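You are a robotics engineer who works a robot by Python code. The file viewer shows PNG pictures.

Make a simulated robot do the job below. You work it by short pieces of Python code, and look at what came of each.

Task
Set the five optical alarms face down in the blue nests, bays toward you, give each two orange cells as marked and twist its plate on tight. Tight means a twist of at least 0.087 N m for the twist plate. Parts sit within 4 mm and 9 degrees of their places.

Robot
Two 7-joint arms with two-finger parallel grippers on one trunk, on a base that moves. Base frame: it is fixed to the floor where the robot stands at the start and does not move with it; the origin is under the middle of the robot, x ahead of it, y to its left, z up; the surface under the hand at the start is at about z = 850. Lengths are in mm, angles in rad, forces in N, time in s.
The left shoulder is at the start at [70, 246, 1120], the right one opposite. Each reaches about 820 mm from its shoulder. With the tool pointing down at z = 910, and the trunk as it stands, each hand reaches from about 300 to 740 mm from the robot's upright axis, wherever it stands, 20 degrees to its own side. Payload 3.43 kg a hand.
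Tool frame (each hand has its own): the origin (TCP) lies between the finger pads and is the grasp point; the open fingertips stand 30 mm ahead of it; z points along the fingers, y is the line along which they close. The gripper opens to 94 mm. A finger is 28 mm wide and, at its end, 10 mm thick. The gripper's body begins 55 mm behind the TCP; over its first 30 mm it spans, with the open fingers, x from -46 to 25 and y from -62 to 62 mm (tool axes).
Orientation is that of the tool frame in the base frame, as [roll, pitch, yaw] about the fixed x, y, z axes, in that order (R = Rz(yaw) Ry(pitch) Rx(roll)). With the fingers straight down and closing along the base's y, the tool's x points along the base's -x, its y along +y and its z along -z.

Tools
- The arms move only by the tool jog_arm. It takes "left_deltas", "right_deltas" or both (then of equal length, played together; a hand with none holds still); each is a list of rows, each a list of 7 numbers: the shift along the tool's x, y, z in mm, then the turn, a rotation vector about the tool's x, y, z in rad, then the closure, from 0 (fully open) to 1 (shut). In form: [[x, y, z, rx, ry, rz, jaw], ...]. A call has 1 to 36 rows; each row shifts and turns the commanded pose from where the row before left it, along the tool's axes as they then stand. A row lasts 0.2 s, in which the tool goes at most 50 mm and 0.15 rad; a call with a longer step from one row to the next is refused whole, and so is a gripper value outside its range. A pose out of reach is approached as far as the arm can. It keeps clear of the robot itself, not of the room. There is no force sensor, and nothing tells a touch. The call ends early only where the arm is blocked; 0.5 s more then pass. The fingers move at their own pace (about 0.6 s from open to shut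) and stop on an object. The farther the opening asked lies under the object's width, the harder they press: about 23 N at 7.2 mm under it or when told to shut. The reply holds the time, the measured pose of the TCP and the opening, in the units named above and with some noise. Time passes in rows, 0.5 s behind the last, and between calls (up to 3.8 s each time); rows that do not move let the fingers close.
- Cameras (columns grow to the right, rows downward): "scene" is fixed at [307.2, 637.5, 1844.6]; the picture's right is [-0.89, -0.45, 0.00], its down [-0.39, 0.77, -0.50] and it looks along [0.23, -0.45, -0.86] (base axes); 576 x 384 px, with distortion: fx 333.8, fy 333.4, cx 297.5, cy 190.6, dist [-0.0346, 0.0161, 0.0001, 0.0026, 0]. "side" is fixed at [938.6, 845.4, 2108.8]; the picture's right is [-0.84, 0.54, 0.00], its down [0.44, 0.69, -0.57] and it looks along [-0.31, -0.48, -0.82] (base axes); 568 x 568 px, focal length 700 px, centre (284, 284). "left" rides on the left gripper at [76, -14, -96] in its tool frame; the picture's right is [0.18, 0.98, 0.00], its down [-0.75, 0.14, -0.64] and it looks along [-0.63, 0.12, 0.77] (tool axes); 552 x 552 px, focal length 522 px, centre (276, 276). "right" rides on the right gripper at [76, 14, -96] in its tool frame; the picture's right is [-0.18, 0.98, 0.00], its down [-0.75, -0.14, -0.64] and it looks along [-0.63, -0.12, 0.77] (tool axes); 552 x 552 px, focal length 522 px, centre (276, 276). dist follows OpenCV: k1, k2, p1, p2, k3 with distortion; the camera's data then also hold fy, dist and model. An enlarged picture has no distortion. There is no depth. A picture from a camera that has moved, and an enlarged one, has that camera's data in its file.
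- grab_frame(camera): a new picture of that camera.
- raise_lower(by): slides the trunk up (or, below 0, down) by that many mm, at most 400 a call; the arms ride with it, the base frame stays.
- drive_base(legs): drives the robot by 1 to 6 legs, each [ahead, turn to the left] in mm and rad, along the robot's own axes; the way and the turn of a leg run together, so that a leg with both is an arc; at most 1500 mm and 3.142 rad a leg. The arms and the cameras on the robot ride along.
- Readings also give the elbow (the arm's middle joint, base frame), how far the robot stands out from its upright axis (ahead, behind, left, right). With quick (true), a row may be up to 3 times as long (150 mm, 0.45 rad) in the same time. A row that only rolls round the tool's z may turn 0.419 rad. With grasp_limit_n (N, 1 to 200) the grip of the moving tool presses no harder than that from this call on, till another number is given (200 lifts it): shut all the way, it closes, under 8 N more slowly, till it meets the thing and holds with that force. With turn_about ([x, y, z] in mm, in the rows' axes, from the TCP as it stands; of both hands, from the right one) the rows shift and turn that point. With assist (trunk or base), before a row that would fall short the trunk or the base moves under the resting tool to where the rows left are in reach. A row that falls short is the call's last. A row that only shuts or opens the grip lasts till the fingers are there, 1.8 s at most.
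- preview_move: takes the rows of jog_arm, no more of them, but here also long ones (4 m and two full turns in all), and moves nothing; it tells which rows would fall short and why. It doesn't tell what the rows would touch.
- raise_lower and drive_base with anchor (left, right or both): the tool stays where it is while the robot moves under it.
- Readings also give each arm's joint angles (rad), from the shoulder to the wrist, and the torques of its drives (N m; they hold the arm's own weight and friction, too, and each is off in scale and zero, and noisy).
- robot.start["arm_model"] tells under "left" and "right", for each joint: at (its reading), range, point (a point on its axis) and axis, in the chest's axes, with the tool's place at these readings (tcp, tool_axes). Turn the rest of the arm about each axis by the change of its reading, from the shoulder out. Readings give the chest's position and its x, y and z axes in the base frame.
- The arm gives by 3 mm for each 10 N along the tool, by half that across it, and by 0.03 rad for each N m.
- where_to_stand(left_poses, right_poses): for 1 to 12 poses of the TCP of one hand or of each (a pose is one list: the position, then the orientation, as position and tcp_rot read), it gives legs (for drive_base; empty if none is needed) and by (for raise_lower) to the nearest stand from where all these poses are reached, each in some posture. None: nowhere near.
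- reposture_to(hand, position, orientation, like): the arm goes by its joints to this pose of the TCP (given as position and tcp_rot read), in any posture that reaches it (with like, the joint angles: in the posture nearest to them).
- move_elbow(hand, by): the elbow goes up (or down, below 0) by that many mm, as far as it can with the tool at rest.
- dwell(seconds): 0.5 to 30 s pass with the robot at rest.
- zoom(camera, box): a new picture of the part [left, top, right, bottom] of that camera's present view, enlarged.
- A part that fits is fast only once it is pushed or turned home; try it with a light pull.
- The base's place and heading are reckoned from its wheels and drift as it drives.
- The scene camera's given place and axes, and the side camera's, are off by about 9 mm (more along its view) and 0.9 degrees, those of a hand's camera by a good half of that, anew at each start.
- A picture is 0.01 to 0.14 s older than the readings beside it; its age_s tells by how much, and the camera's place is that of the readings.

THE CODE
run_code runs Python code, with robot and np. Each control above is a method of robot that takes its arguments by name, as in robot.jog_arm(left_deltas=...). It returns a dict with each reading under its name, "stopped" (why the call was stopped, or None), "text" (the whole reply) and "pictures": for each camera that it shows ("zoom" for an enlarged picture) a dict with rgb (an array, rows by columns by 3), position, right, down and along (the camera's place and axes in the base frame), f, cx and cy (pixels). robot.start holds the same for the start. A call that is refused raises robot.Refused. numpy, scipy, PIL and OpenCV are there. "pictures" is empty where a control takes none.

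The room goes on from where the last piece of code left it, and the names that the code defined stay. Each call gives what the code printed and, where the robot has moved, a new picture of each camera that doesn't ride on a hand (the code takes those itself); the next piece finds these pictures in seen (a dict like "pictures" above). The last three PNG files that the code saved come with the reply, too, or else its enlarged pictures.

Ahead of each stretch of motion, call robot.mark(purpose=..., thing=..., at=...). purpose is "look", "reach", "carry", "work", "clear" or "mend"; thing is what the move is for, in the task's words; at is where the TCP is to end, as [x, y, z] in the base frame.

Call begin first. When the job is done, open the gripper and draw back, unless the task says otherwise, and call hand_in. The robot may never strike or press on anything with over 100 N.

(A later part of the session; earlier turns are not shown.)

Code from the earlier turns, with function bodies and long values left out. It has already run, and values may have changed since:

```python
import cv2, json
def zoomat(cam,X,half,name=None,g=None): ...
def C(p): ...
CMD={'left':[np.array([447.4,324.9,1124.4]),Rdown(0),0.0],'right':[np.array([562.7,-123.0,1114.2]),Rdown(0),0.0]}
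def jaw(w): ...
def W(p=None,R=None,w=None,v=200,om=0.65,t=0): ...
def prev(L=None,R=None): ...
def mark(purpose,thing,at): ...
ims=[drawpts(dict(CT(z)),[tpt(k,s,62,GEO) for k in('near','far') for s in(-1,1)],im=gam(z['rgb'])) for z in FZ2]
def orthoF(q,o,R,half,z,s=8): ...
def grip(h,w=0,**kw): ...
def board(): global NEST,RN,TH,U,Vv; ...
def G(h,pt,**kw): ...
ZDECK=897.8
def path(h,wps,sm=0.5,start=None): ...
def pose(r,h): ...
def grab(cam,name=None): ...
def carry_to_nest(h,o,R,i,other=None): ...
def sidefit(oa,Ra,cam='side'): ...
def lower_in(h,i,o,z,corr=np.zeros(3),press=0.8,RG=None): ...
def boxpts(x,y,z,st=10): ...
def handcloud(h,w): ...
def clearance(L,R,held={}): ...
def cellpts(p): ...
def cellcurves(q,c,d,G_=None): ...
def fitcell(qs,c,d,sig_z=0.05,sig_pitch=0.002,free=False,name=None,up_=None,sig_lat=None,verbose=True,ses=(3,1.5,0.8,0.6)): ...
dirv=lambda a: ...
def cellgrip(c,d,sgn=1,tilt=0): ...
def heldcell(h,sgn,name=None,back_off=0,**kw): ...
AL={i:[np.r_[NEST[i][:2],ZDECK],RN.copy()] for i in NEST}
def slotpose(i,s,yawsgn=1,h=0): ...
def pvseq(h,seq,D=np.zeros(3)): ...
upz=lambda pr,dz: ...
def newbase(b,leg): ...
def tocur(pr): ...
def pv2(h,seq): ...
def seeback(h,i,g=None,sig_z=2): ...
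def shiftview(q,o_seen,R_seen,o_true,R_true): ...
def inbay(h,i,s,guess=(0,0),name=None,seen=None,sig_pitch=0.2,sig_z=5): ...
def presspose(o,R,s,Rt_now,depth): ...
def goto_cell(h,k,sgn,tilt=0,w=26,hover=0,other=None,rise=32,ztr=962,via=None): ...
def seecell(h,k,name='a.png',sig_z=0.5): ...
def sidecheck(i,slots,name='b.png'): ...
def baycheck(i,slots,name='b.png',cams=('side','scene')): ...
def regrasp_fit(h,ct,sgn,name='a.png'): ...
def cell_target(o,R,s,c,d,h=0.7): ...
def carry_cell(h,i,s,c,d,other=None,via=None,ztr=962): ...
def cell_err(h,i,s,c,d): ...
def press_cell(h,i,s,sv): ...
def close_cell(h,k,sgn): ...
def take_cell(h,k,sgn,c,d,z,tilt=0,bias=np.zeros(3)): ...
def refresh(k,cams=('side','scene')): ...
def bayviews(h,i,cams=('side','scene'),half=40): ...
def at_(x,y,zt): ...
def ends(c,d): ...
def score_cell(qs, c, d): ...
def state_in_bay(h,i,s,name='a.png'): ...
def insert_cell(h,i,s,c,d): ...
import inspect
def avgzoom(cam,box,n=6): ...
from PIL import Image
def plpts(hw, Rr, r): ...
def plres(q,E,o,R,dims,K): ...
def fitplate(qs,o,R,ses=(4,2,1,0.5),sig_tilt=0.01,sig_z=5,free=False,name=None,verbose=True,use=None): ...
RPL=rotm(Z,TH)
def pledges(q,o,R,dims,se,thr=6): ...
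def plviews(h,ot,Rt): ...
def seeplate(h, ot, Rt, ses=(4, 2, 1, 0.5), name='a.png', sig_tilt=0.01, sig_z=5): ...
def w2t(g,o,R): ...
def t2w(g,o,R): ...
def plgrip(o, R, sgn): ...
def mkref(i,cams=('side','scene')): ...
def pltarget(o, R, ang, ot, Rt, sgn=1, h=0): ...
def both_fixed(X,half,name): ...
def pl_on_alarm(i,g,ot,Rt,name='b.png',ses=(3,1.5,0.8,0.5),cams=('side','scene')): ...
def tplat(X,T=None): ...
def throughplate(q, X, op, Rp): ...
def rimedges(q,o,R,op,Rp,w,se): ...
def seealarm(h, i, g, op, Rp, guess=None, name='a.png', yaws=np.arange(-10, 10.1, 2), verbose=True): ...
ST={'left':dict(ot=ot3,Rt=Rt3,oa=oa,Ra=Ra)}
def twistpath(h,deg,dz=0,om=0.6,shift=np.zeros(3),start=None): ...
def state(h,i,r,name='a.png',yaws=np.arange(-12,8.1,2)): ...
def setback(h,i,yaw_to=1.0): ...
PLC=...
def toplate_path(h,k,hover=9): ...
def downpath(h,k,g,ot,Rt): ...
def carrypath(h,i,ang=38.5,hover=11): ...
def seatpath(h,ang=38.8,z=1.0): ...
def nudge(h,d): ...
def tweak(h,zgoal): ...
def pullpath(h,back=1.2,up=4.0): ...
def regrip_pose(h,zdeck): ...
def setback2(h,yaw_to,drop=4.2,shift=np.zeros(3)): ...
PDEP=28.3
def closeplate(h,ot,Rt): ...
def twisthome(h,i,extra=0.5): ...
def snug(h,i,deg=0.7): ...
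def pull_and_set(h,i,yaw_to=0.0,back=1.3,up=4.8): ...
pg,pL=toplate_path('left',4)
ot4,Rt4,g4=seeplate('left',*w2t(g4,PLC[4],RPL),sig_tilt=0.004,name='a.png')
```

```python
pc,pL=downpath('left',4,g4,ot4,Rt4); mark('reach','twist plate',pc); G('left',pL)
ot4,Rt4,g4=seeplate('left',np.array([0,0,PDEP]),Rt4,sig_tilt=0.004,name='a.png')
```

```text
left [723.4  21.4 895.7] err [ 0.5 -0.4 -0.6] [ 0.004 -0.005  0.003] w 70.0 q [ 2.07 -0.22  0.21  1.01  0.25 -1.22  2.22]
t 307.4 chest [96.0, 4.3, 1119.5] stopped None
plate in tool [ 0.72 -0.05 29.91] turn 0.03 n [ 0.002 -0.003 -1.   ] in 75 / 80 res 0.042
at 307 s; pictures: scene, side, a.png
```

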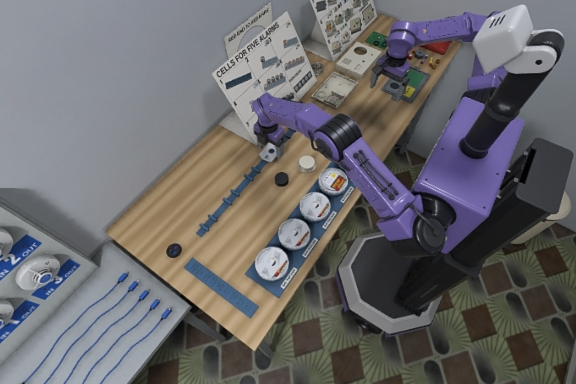

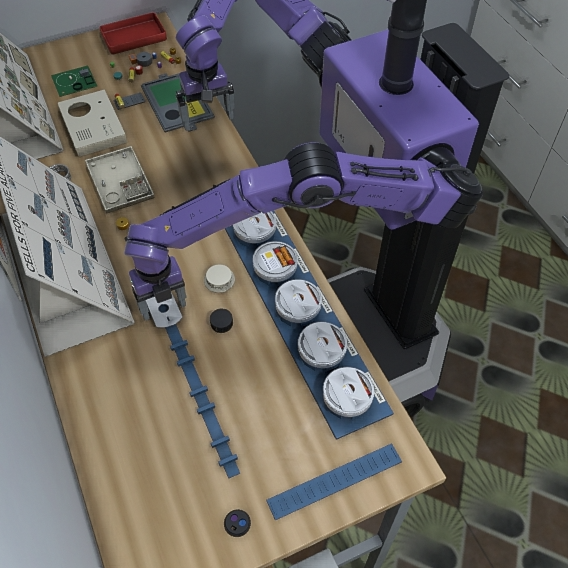

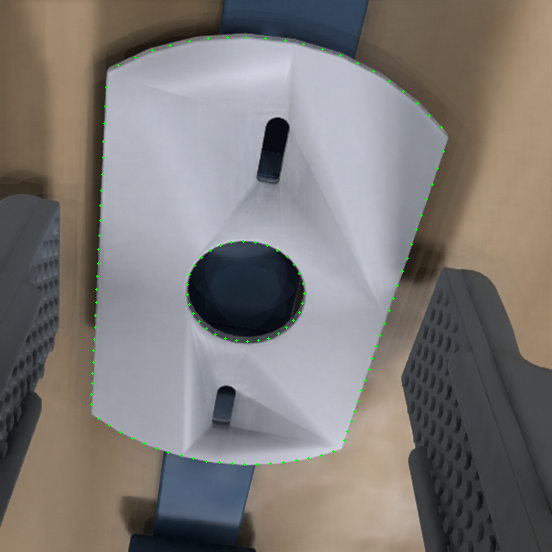

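```python
p,R,j=CMD['left']; G('left',[[p-[0,0,1.25],R,jaw(63)]])
ot4,Rt4,g4=seeplate('left',np.array([0.7,0,PDEP]),Rt4,sig_tilt=0.004,name='a.png')
```

```text
left [721.2  20.3 894.5] err [-1.7 -1.5 -0.6] [ 0.004 -0.005  0.003] w 65.2 q [ 2.07 -0.22  0.2   1.01  0.25 -1.22  2.22]
t 308.1 chest [96.1, 4.3, 1119.5] stopped None
plate in tool [-0.2  -0.65 28.63] turn 0.05 n [ 0.002 -0.004 -1.   ] in 69 / 76 res 0.052
at 308 s; pictures: scene, side, a.png
```

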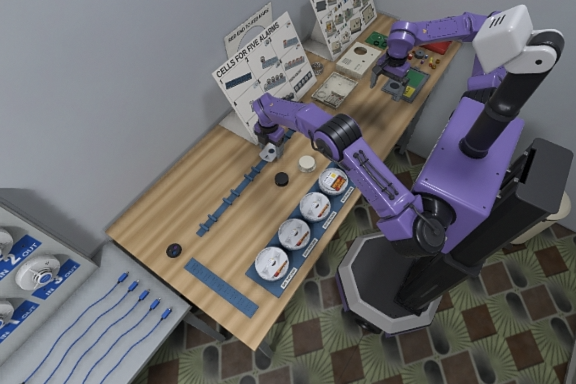

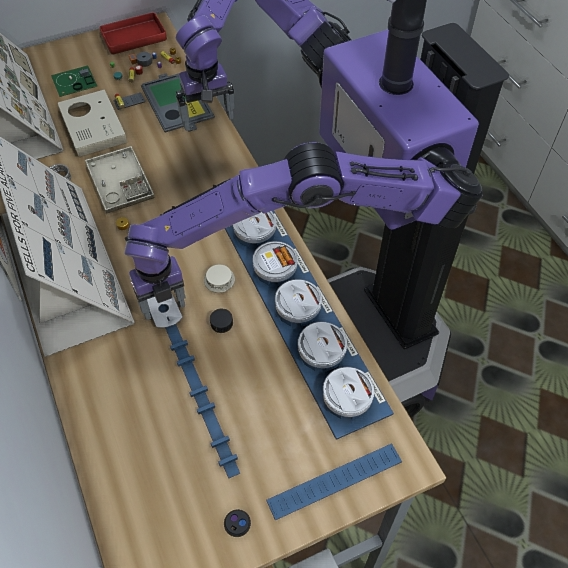

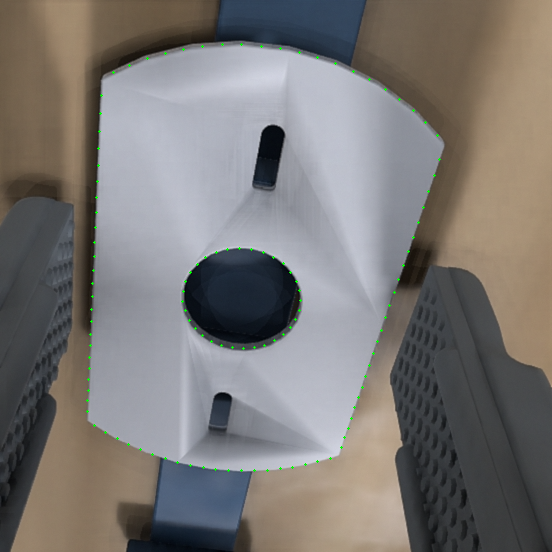

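```python
r=grip('left',0,grasp_limit_n=12)
o_,R_,g_=seeplate('left',ot4,Rt4,ses=(2,1,0.5),sig_tilt=0.02,name=None); ST['left']=dict(ot=o_,Rt=R_,g=g_)
assert 56<r['left_grip_width']<58 and 27.5<o_[2]<28.5
pd,pL=carrypath('left',4,ang=44.5); t=prev(pL,None); print(clearance(pL,None).min()); assert t.startswith('every')
s=ST['left']; seq=[(p,R) for p,R,j in pL]+[pltarget(*AL[4],a,s['ot'],s['Rt'],h=-1) for a in(45,30,15,0,-8)]; pvseq('left',seq)
mark('carry','twist plate',pd); r=G('left',pL); print(r['left_joint torques'])
s=state('left',4,r,name='a.png',yaws=np.arange(-4,4.1,2))
```

```text
left [721.   20.6 894.4] err [-1.9 -1.2 -0.7] [ 0.004 -0.005  0.003] w 57.2 q [ 2.07 -0.22  0.2   1.02  0.25 -1.22  2.22]
t 308.9 chest [96.1, 4.2, 1119.5] stopped None
plate in tool [ 0.41 -0.05 28.1 ] turn 0.02 n [ 0.001 -0.021 -1.   ] in 70 / 74 res 0.025
rows 13 every row is in reach
165
every row is in reach
left [463.7  53.7 939.4] err [-2.  -1.1  0.5] [ 0.004 -0.001  0.001] w 57.2 q [ 2.93 -0.26  0.45  2.23  0.43 -0.72  2.82]
t 311.9 chest [96.1, 4.2, 1119.4] stopped None
[7.51, 5.53, -0.79, -5.56, -0.05, -0.03, 0.1]
plate in tool [ 0.48 -0.07 28.1 ] turn -0.01 n [ 0.002 -0.023 -1.   ] in 65 / 72 res 0.025
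coarse [ 0.75  2.   -0.   -0.  ] ncc 0.81 rim 38 0.06 | plate on alarm [-0.79  0.45 13.28] angle 44.1 tilt [0.018 0.013] | alarm yaw 0.67 at [ 0.3 -0.4  0.3]
torque7 0.1 w 57.2
at 312 s; pictures: scene, side, a.png
```

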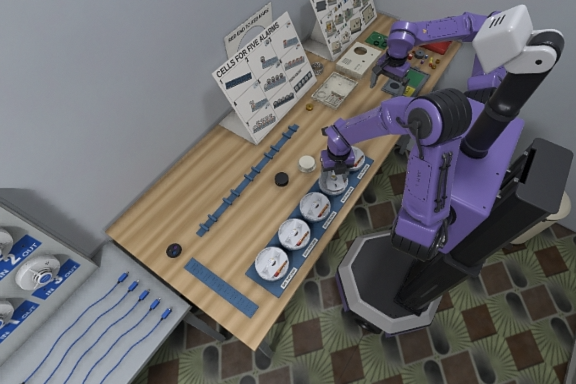

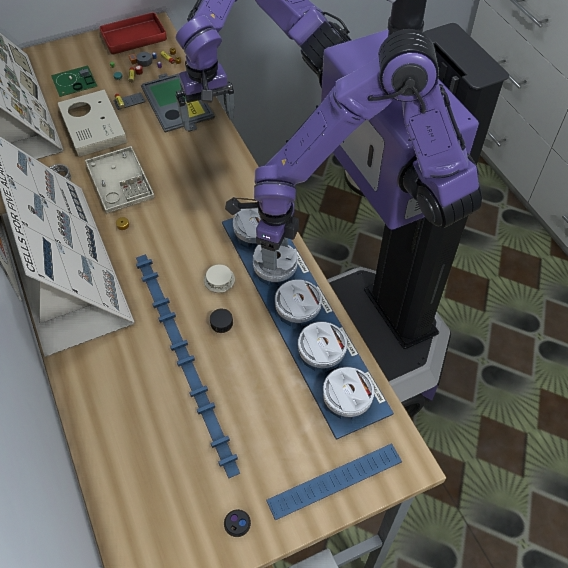

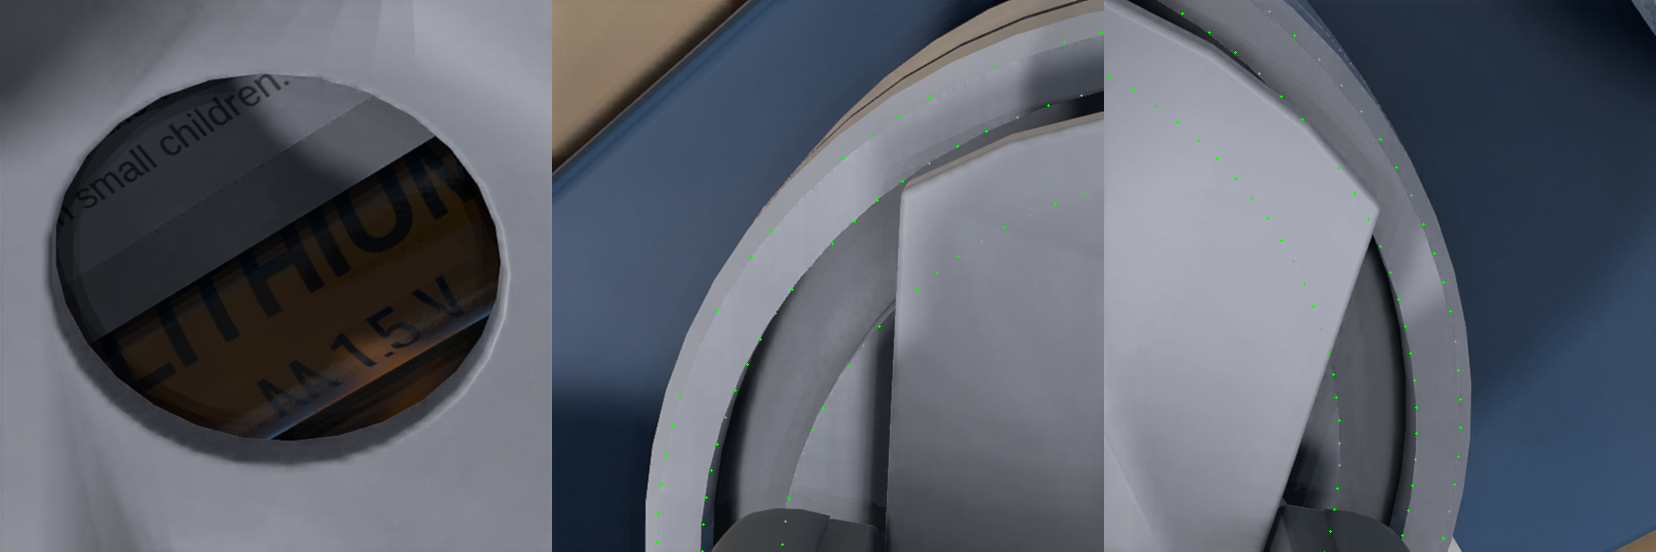

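```python
exec(inspect.getsource(seatpath).replace("def seatpath(h,ang=38.8,z=1.0)","def seatpath2(h,ang=38.8,z=1.0,k=0.6)").replace("[.6,.6,1]","[k,k,1]"))
pc,pL=seatpath2('left',ang=44.8,z=0.8,k=0.35); assert prev(pL,None).startswith('every'); mark('carry','twist plate',pc); r=G('left',pL); print(r['left_joint torques'])
s=state('left',4,r,name='a.png',yaws=np.arange(-4,4.1,2)); print('  deck in tool',np.round(s['oa'],2),np.round(s['Ra'][:,2],3))
```

```text
rows 5 every row is in reach
left [465.   53.3 928. ] err [-1.3 -0.8  1.6] [ 0.002 -0.008 -0.001] w 57.2 q [ 2.91 -0.29  0.45  2.22  0.42 -0.68  2.81]
t 313.0 chest [95.2, 3.0, 1119.1] stopped None
[6.66, 5.76, -0.93, -4.46, 0.13, -0.19, 0.16]
plate in tool [ 0.52 -0.03 27.96] turn -0.03 n [ 0.003 -0.015 -1.   ] in 63 / 68 res 0.025
coarse [ 0.79  0.    0.6  -0.9 ] ncc 0.77 rim 40 0.09 | plate on alarm [0.08 0.13 2.82] angle 45.12 tilt [0.004 0.001] | alarm yaw 0.34 at [ 0.3 -0.9 -1.2]
torque7 0.16 w 57.2
  deck in tool [ 0.55  0.15 30.78] [ 0.001 -0.012 -1.   ]
at 313 s; pictures: scene, side, a.png
```

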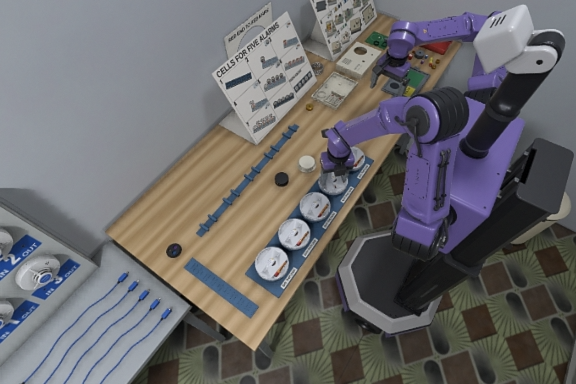

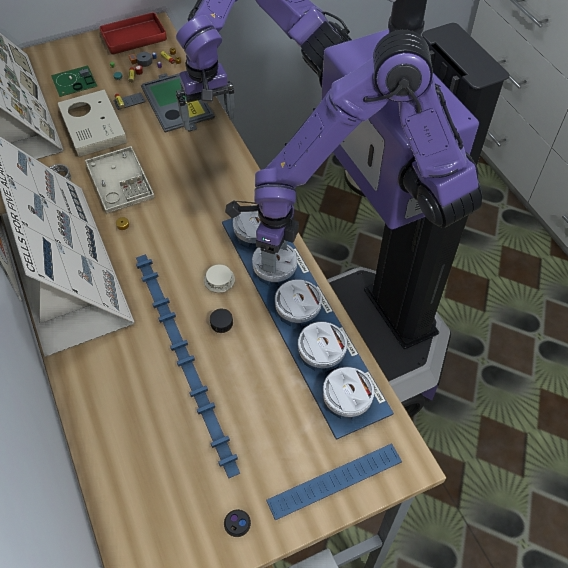

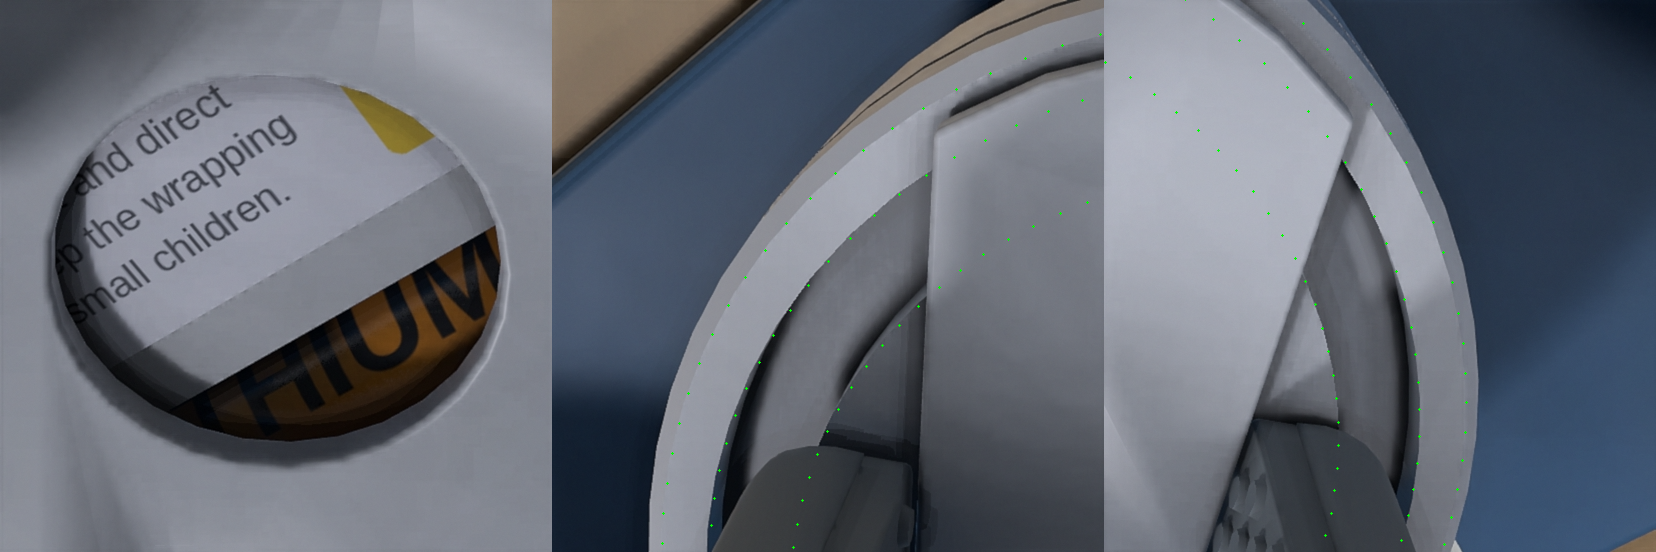

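```python
twisthome('left',4,extra=1.0)
```

```text
rows 10 every row is in reach
left [464.5  53.5 927.7] err [-2.2 -0.9  0.8] [0.002 0.006 0.017] w 57.2 q [ 2.81 -0.1   0.5   2.22  0.04 -0.67  2.21]
t 315.3 chest [95.3, 3.3, 1119.2] stopped None
[8.66, 4.43, 0.44, -5.52, -0.72, 0.09, -0.28]
plate in tool [-0.43  0.13 28.32] turn -0.21 n [ 0.002 -0.    -1.   ] in 54 / 77 res 0.05
coarse [ 0.75 -6.    0.6  -0.  ] ncc 0.66 rim 31 0.05 | plate on alarm [-0.2   0.45  1.94] angle -0.1 tilt [-0.001 -0.005] | alarm yaw -6.34 at [ 1.  -0.8  0.4]
torque7 -0.28 w 57.2
  deck in tool [ 2.000e-02 -7.000e-02  3.026e+01] travel 45.22
at 315 s; pictures: scene, side, a.png
```

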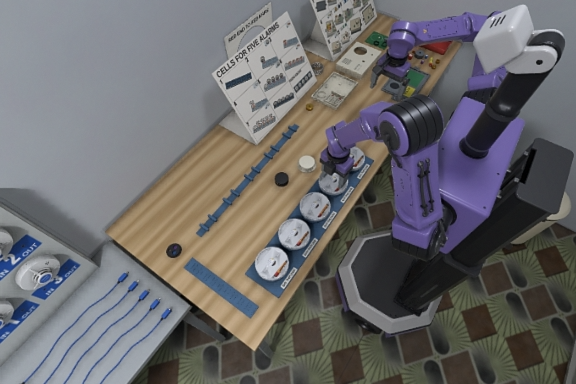

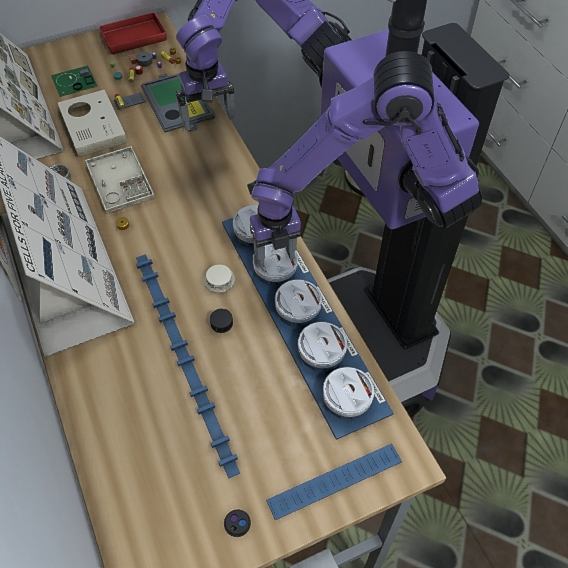

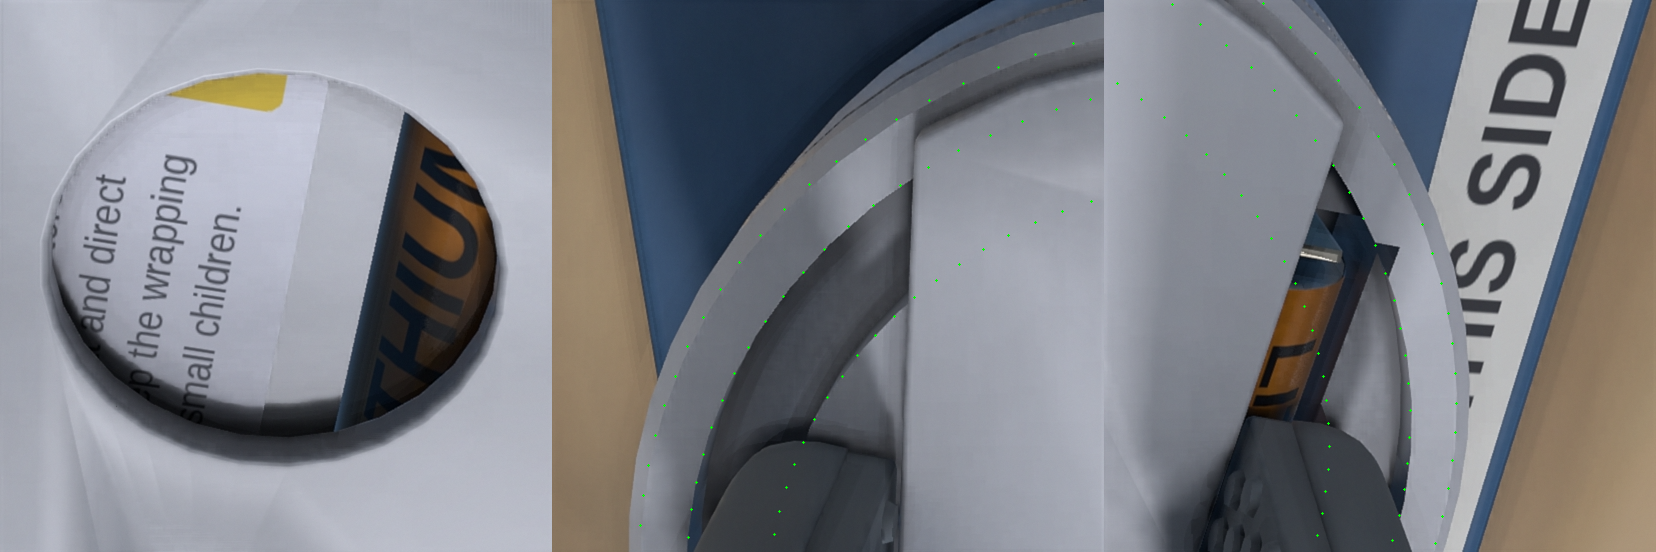

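```python
snug('left',4,0.6)
```

```text
left [464.5  53.5 927.7] err [-2.2 -0.9  0.8] [0.002 0.006 0.027] w 57.2 q [ 2.81 -0.1   0.5   2.22  0.04 -0.67  2.21]
t 315.7 chest [95.3, 3.1, 1119.2] stopped None
[7.88, 4.56, 0.52, -5.96, -0.74, -0.26, -0.38]
plate in tool [-0.27  0.06 28.21] turn -0.14 n [ 0.003 -0.002 -1.   ] in 54 / 79 res 0.063
coarse [ 0.76 -6.    0.6  -0.  ] ncc 0.67 rim 30 0.05 | plate on alarm [-0.13  0.27  2.04] angle -0.17 tilt [-0.    -0.007] | alarm yaw -6.38 at [ 1.  -0.8  0.5]
torque7 -0.38 w 57.2
  deck in tool [ 1.000e-02 -7.000e-02  3.025e+01] moved 0.07 travel 45.29
at 316 s; pictures: scene, side, a.png
```

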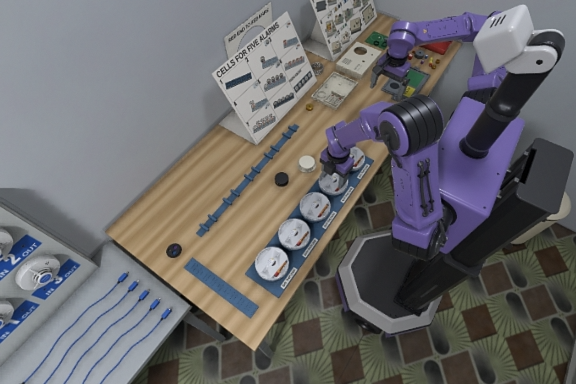

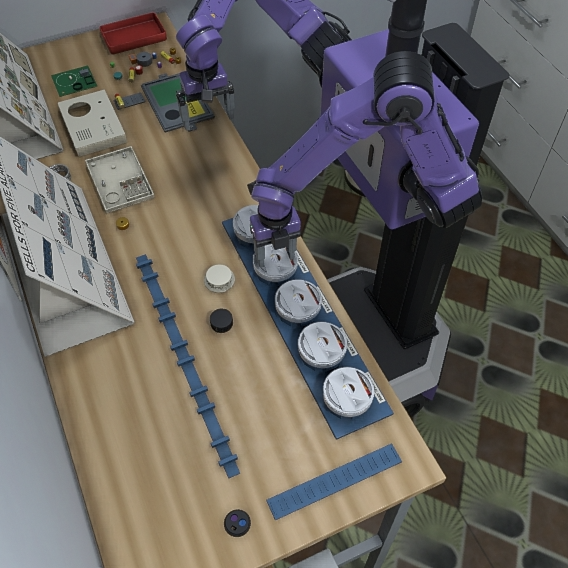

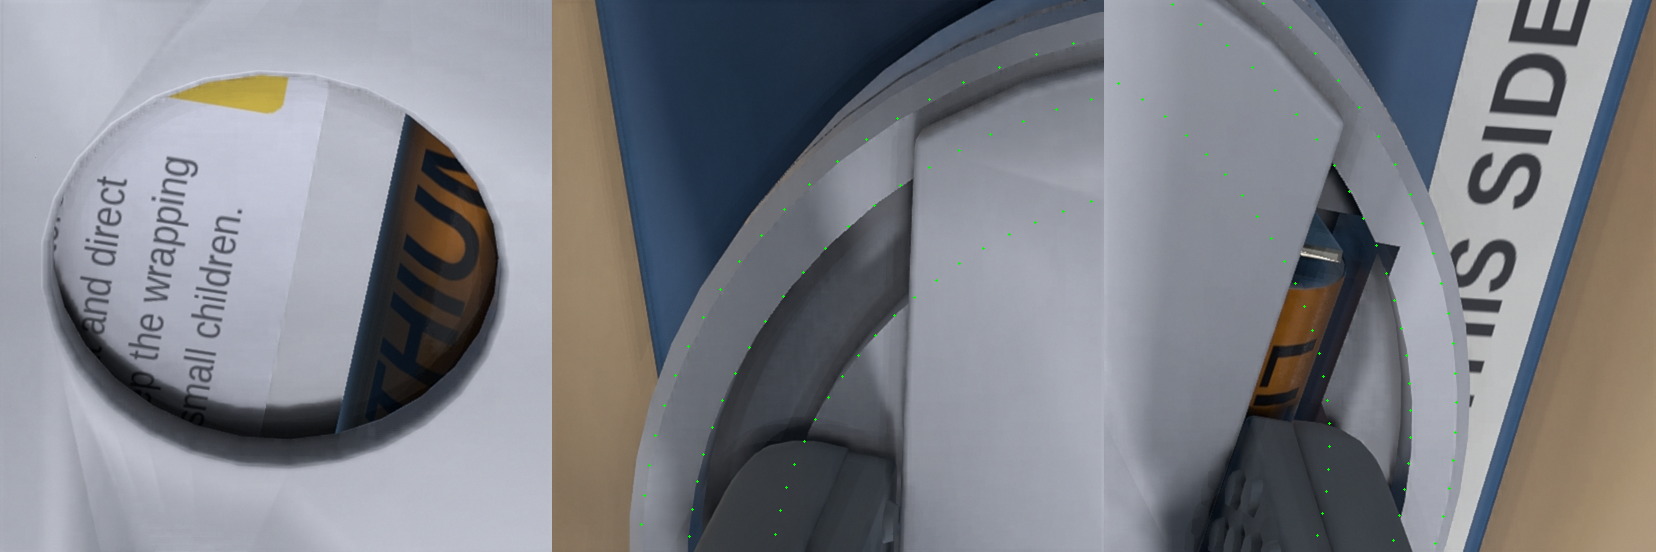

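```python
pull_and_set('left',4,back=1.5)
```

```text
left [463.7  55.2 931.7] err [-3.   0.8 -0. ] [-0.005  0.005  0.003] w 57.2 q [ 2.82 -0.09  0.5   2.23  0.05 -0.68  2.21]
t 316.5 chest [95.7, 3.5, 1119.2] stopped None
plate in tool [-0.42  0.11 28.28] turn -0.26 n [ 0.001 -0.001 -1.   ] in 51 / 77 res 0.055
coarse [ 0.61 -6.   -0.    1.8 ] ncc 0.65 rim 30 0.05 | plate on alarm [-0.18  0.39  2.03] angle -0.06 tilt [-0.004 -0.001] | alarm yaw -5.99 at [ 0.4 -0.8  3.7]
torque7 0.05 w 57.2
  deck in tool [-3.000e-02 -7.000e-02  3.031e+01] rose 3.3
left [464.5  55.  927.7] err [-2.1  0.3  0.8] [0.    0.002 0.002] w 57.2 q [ 2.82 -0.13  0.49  2.22  0.09 -0.66  2.27]
t 317.4 chest [97.3, 4.8, 1119.6] stopped None
plate in tool [-0.5   0.14 28.35] turn -0.27 n [ 0.001  0.    -1.   ] in 55 / 76 res 0.058
coarse [0.74 0.   0.6  0.3 ] ncc 0.63 rim 30 0.05 | plate on alarm [-0.22  0.47  1.92] angle -0.0 tilt [-0.003 -0.004] | alarm yaw -0.27 at [ 1.1  0.2 -0.2]
torque7 0.18 w 57.2
at 317 s; pictures: scene, side, a.png
```

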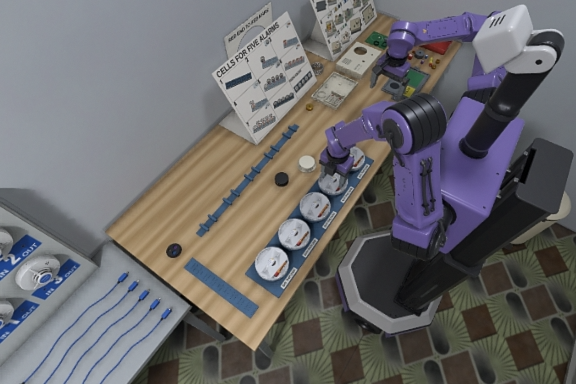

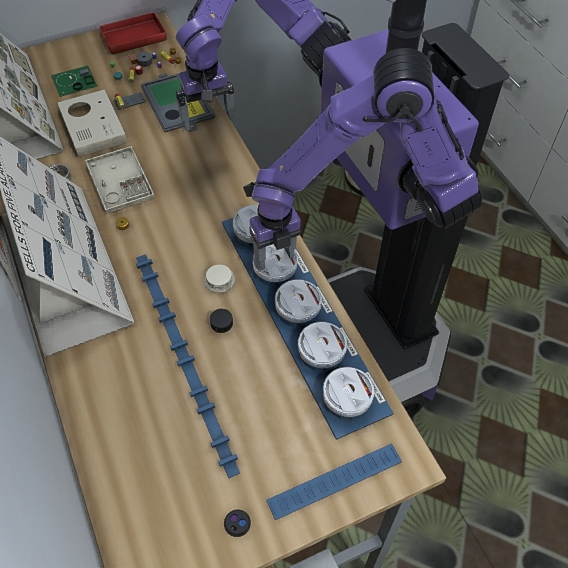

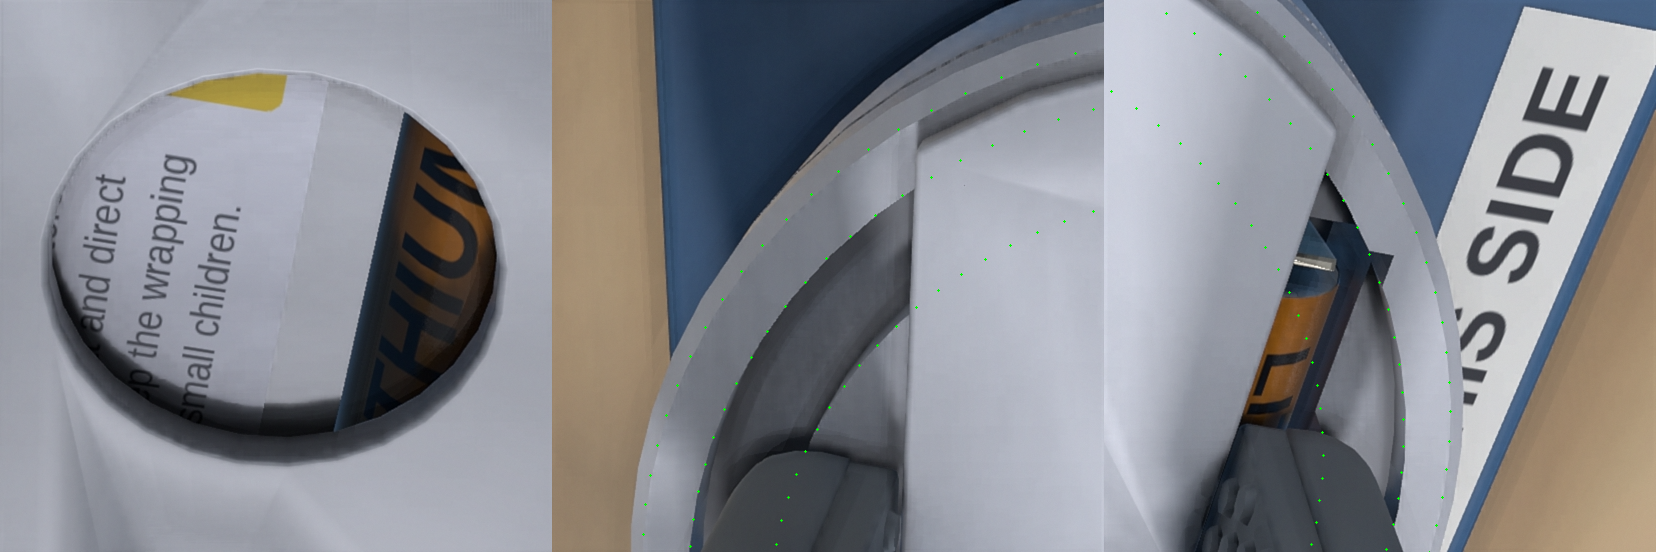

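```python
FIN={}
for i in(1,2,3): FIN[i]=zoomat('side',np.r_[NEST[i][:2],ZDECK],55)
mark('clear','twist plate',CMD['left'][0]); grip('left',72,quiet=True)
p,R,j=CMD['left']; prest=np.array([500.,330,1060])
pL=path('left',[W(p+[0,0,30],v=90),W(p+[5,60,80],v=200),W(prest,w=94,v=220)],sm=0.4)
assert prev(pL,None).startswith('every'); mark('clear','twist plate',prest); r=G('left',pL)
for i in(4,5): FIN[i]=zoomat('side',np.r_[NEST[i][:2],ZDECK],55)
ims=[]
for i in range(1,6):
    q=C(FIN[i]); o=np.r_[NEST[i][:2],ZDECK]; im=np.ascontiguousarray(orthoF(q,o,RPL,56,0,4))
    cv2.circle(im,(224,224),int(47.7*4),(0,255,0),1); cv2.line(im,(0,224+143),(448,224+143),(0,255,255),1); ims.append(im)
Image.fromarray(np.vstack([np.hstack(ims[:3]),np.hstack(ims[3:]+[np.zeros_like(ims[0])])])).save('a.png')
```

```text
rows 11 left hand would fall short: row 10 (row 10: joint 1, 7 at its end (1 is at the shoulder); short by 31.0 mm and 0.0 rad; another posture of the arm reaches the last pose; with assist the robot looks for a place from which the rows are in reach)
Traceback (most recent call last):
  File "code179", line 6, in <module>
    assert prev(pL,None).startswith('every'); mark('clear','twist plate',prest); r=G('left',pL)
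           ~~~~~~~~~~~~~~~~~~~~~~~~^^^^^^^^^
AssertionError
at 318 s; pictures: scene, side, 1886_zoom.png, 1888_zoom.png, 1890_zoom.png
```

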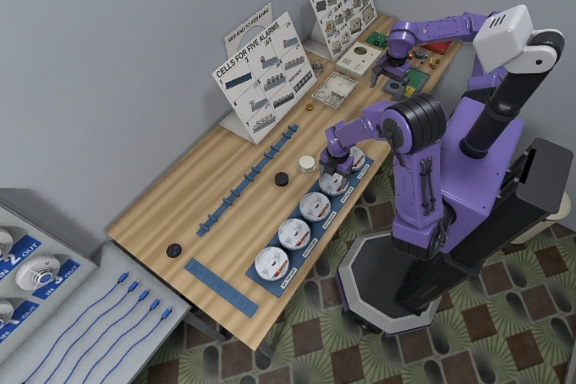

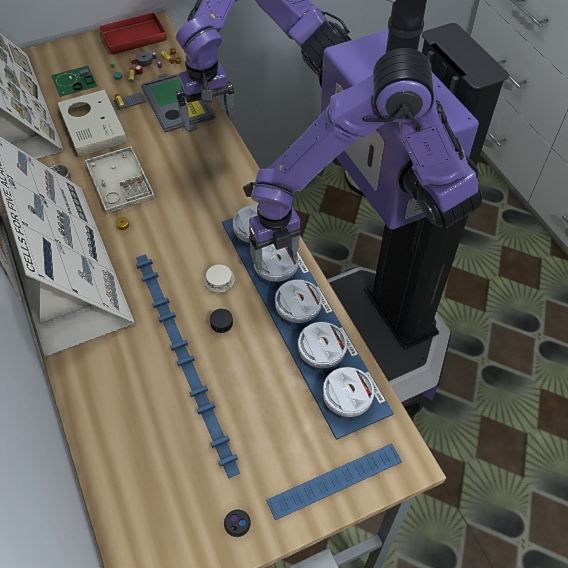

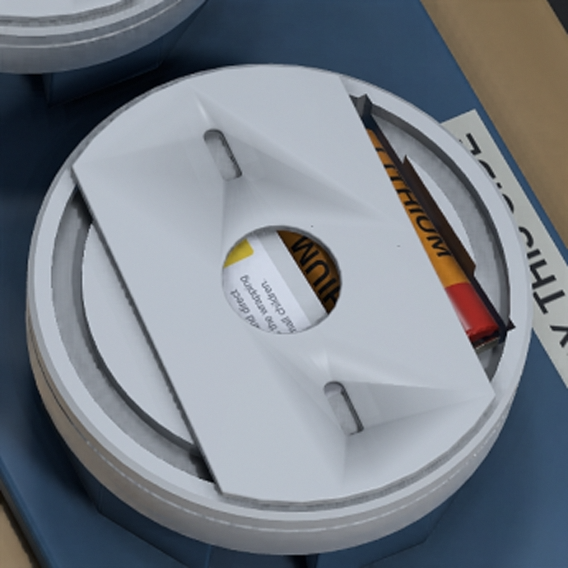

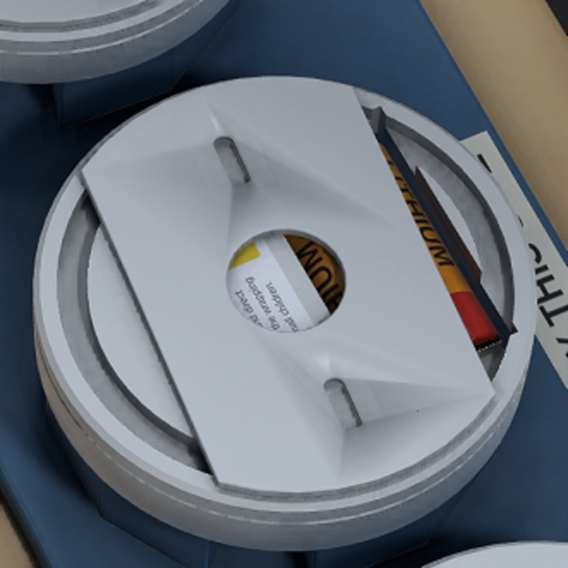

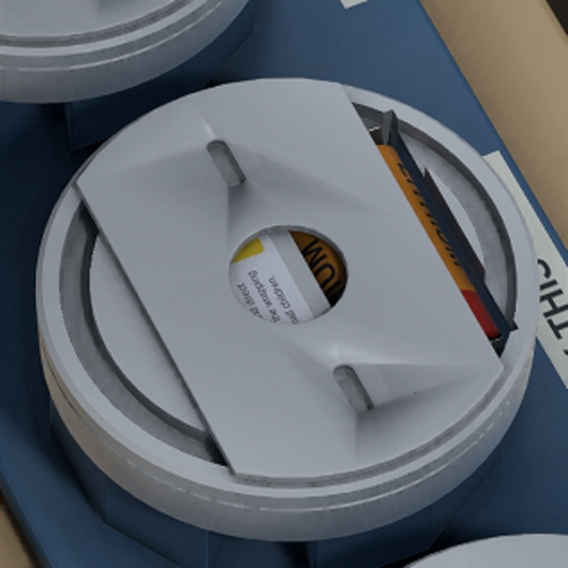

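```python
p,R,j=CMD['left']
for prest in (np.array([570.,400,1040]),np.array([610.,400,1030]),np.array([640.,380,1020])):
    d=prest-p; d[2]=0; d/=np.linalg.norm(d)
    pL=path('left',[W(p+[0,0,26],v=90),W(p+d*70+[0,0,60],v=200),W(prest,w=94,v=230)],sm=0.4)
    if prev(pL,None).startswith('every'): break
else: raise SystemExit
print(prest); mark('clear','twist plate',prest); r=G('left',pL)
for i in(4,5): FIN[i]=zoomat('side',np.r_[NEST[i][:2],ZDECK],55)
ims=[]
for i in range(1,6):
    q=C(FIN[i]); o=np.r_[NEST[i][:2],ZDECK]; im=np.ascontiguousarray(orthoF(q,o,RPL,56,0,4))
    cv2.circle(im,(224,224),int(47.7*4),(0,255,0),1); cv2.line(im,(0,224+143),(448,224+143),(0,255,255),1); ims.append(im)
Image.fromarray(np.vstack([np.hstack(ims[:3]),np.hstack(ims[3:]+[np.zeros_like(ims[0])])])).save('a.png')
for cam in('side','scene'):
    a=robot.start['pictures'][cam]['rgb']; b=grab(cam)['rgb']; Image.fromarray(np.hstack([a,b])).save('b.png' if cam=='side' else 'c.png')
```

```text
rows 12 every row is in reach
[ 570.  400. 1040.]
left [ 566.8  399.7 1037.8] err [-3.2 -0.3 -2.2] [-0.001  0.004  0.004] w 93.9 q [ 2.88  1.44  0.48  1.87 -0.62 -2.16  2.66]
t 320.8 chest [96.6, 5.4, 1119.3] stopped None
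at 321 s; pictures: scene, side, a.png, b.png, c.png
```

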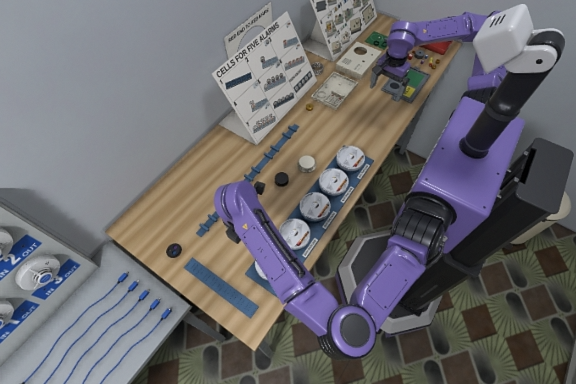

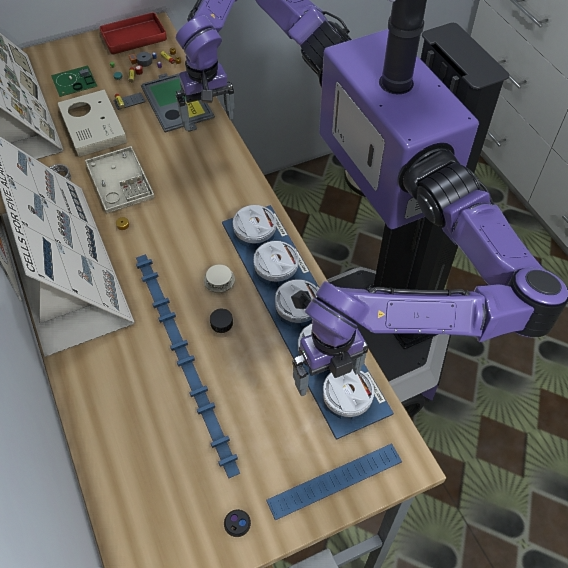

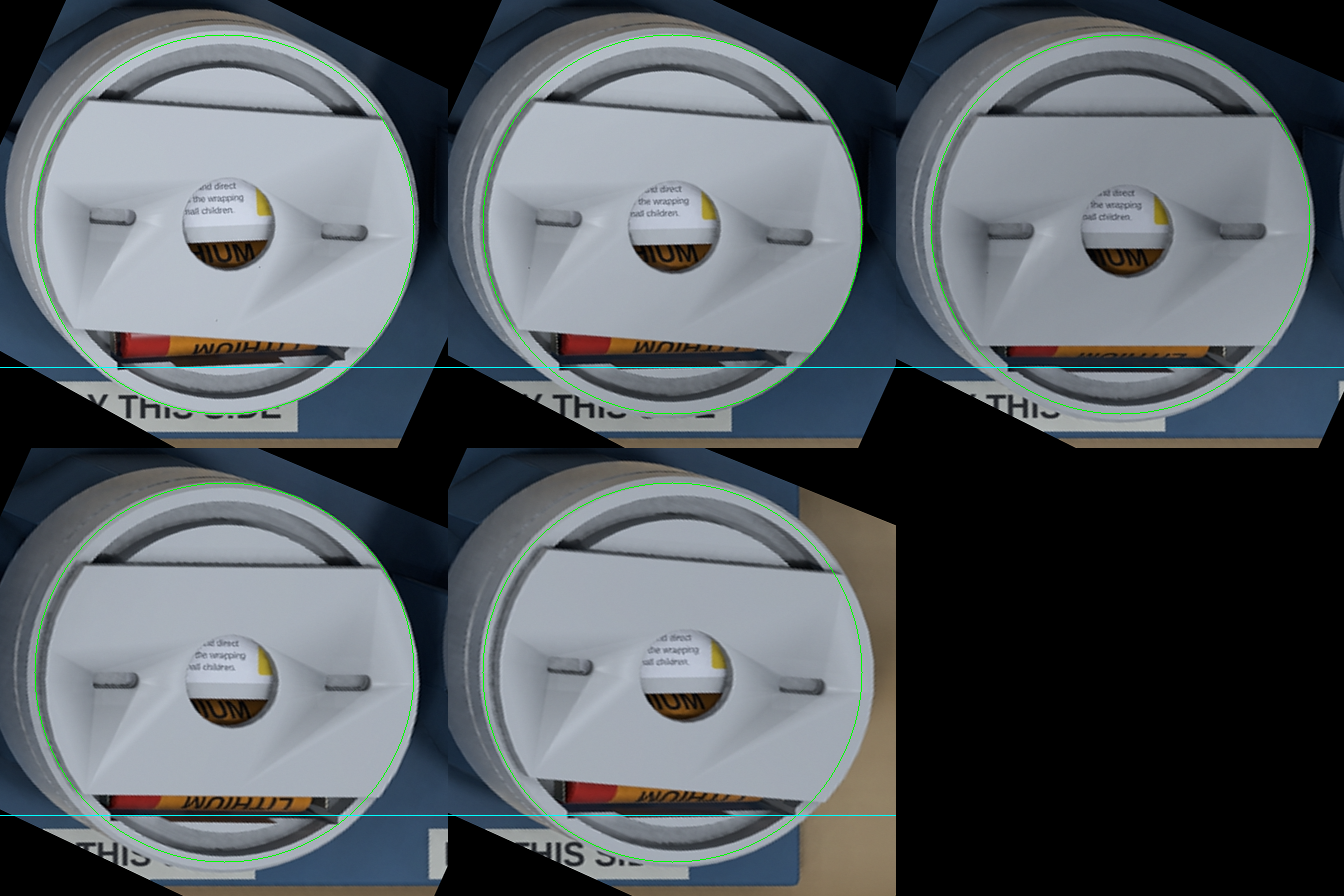

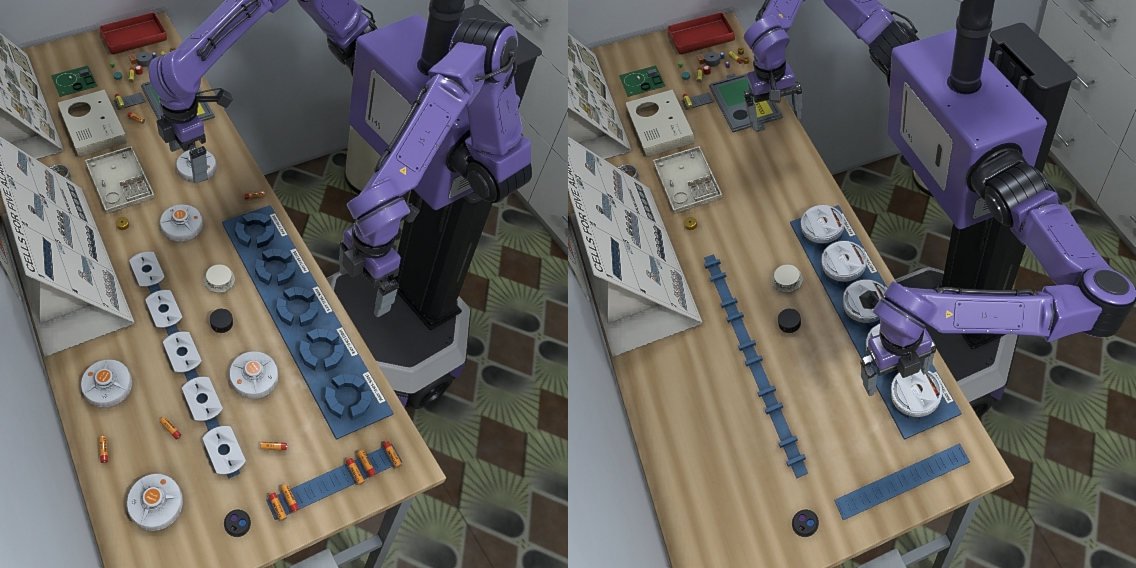

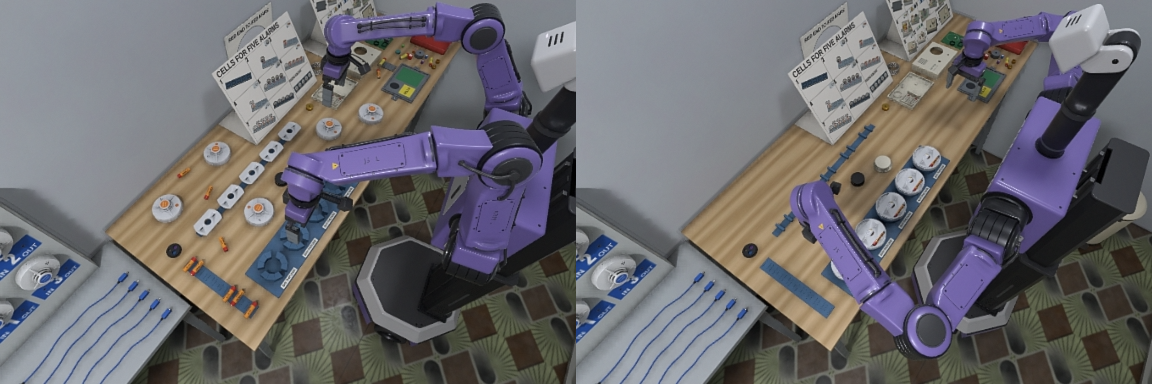

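Request:
hand_in()

```text
Handed in.
```

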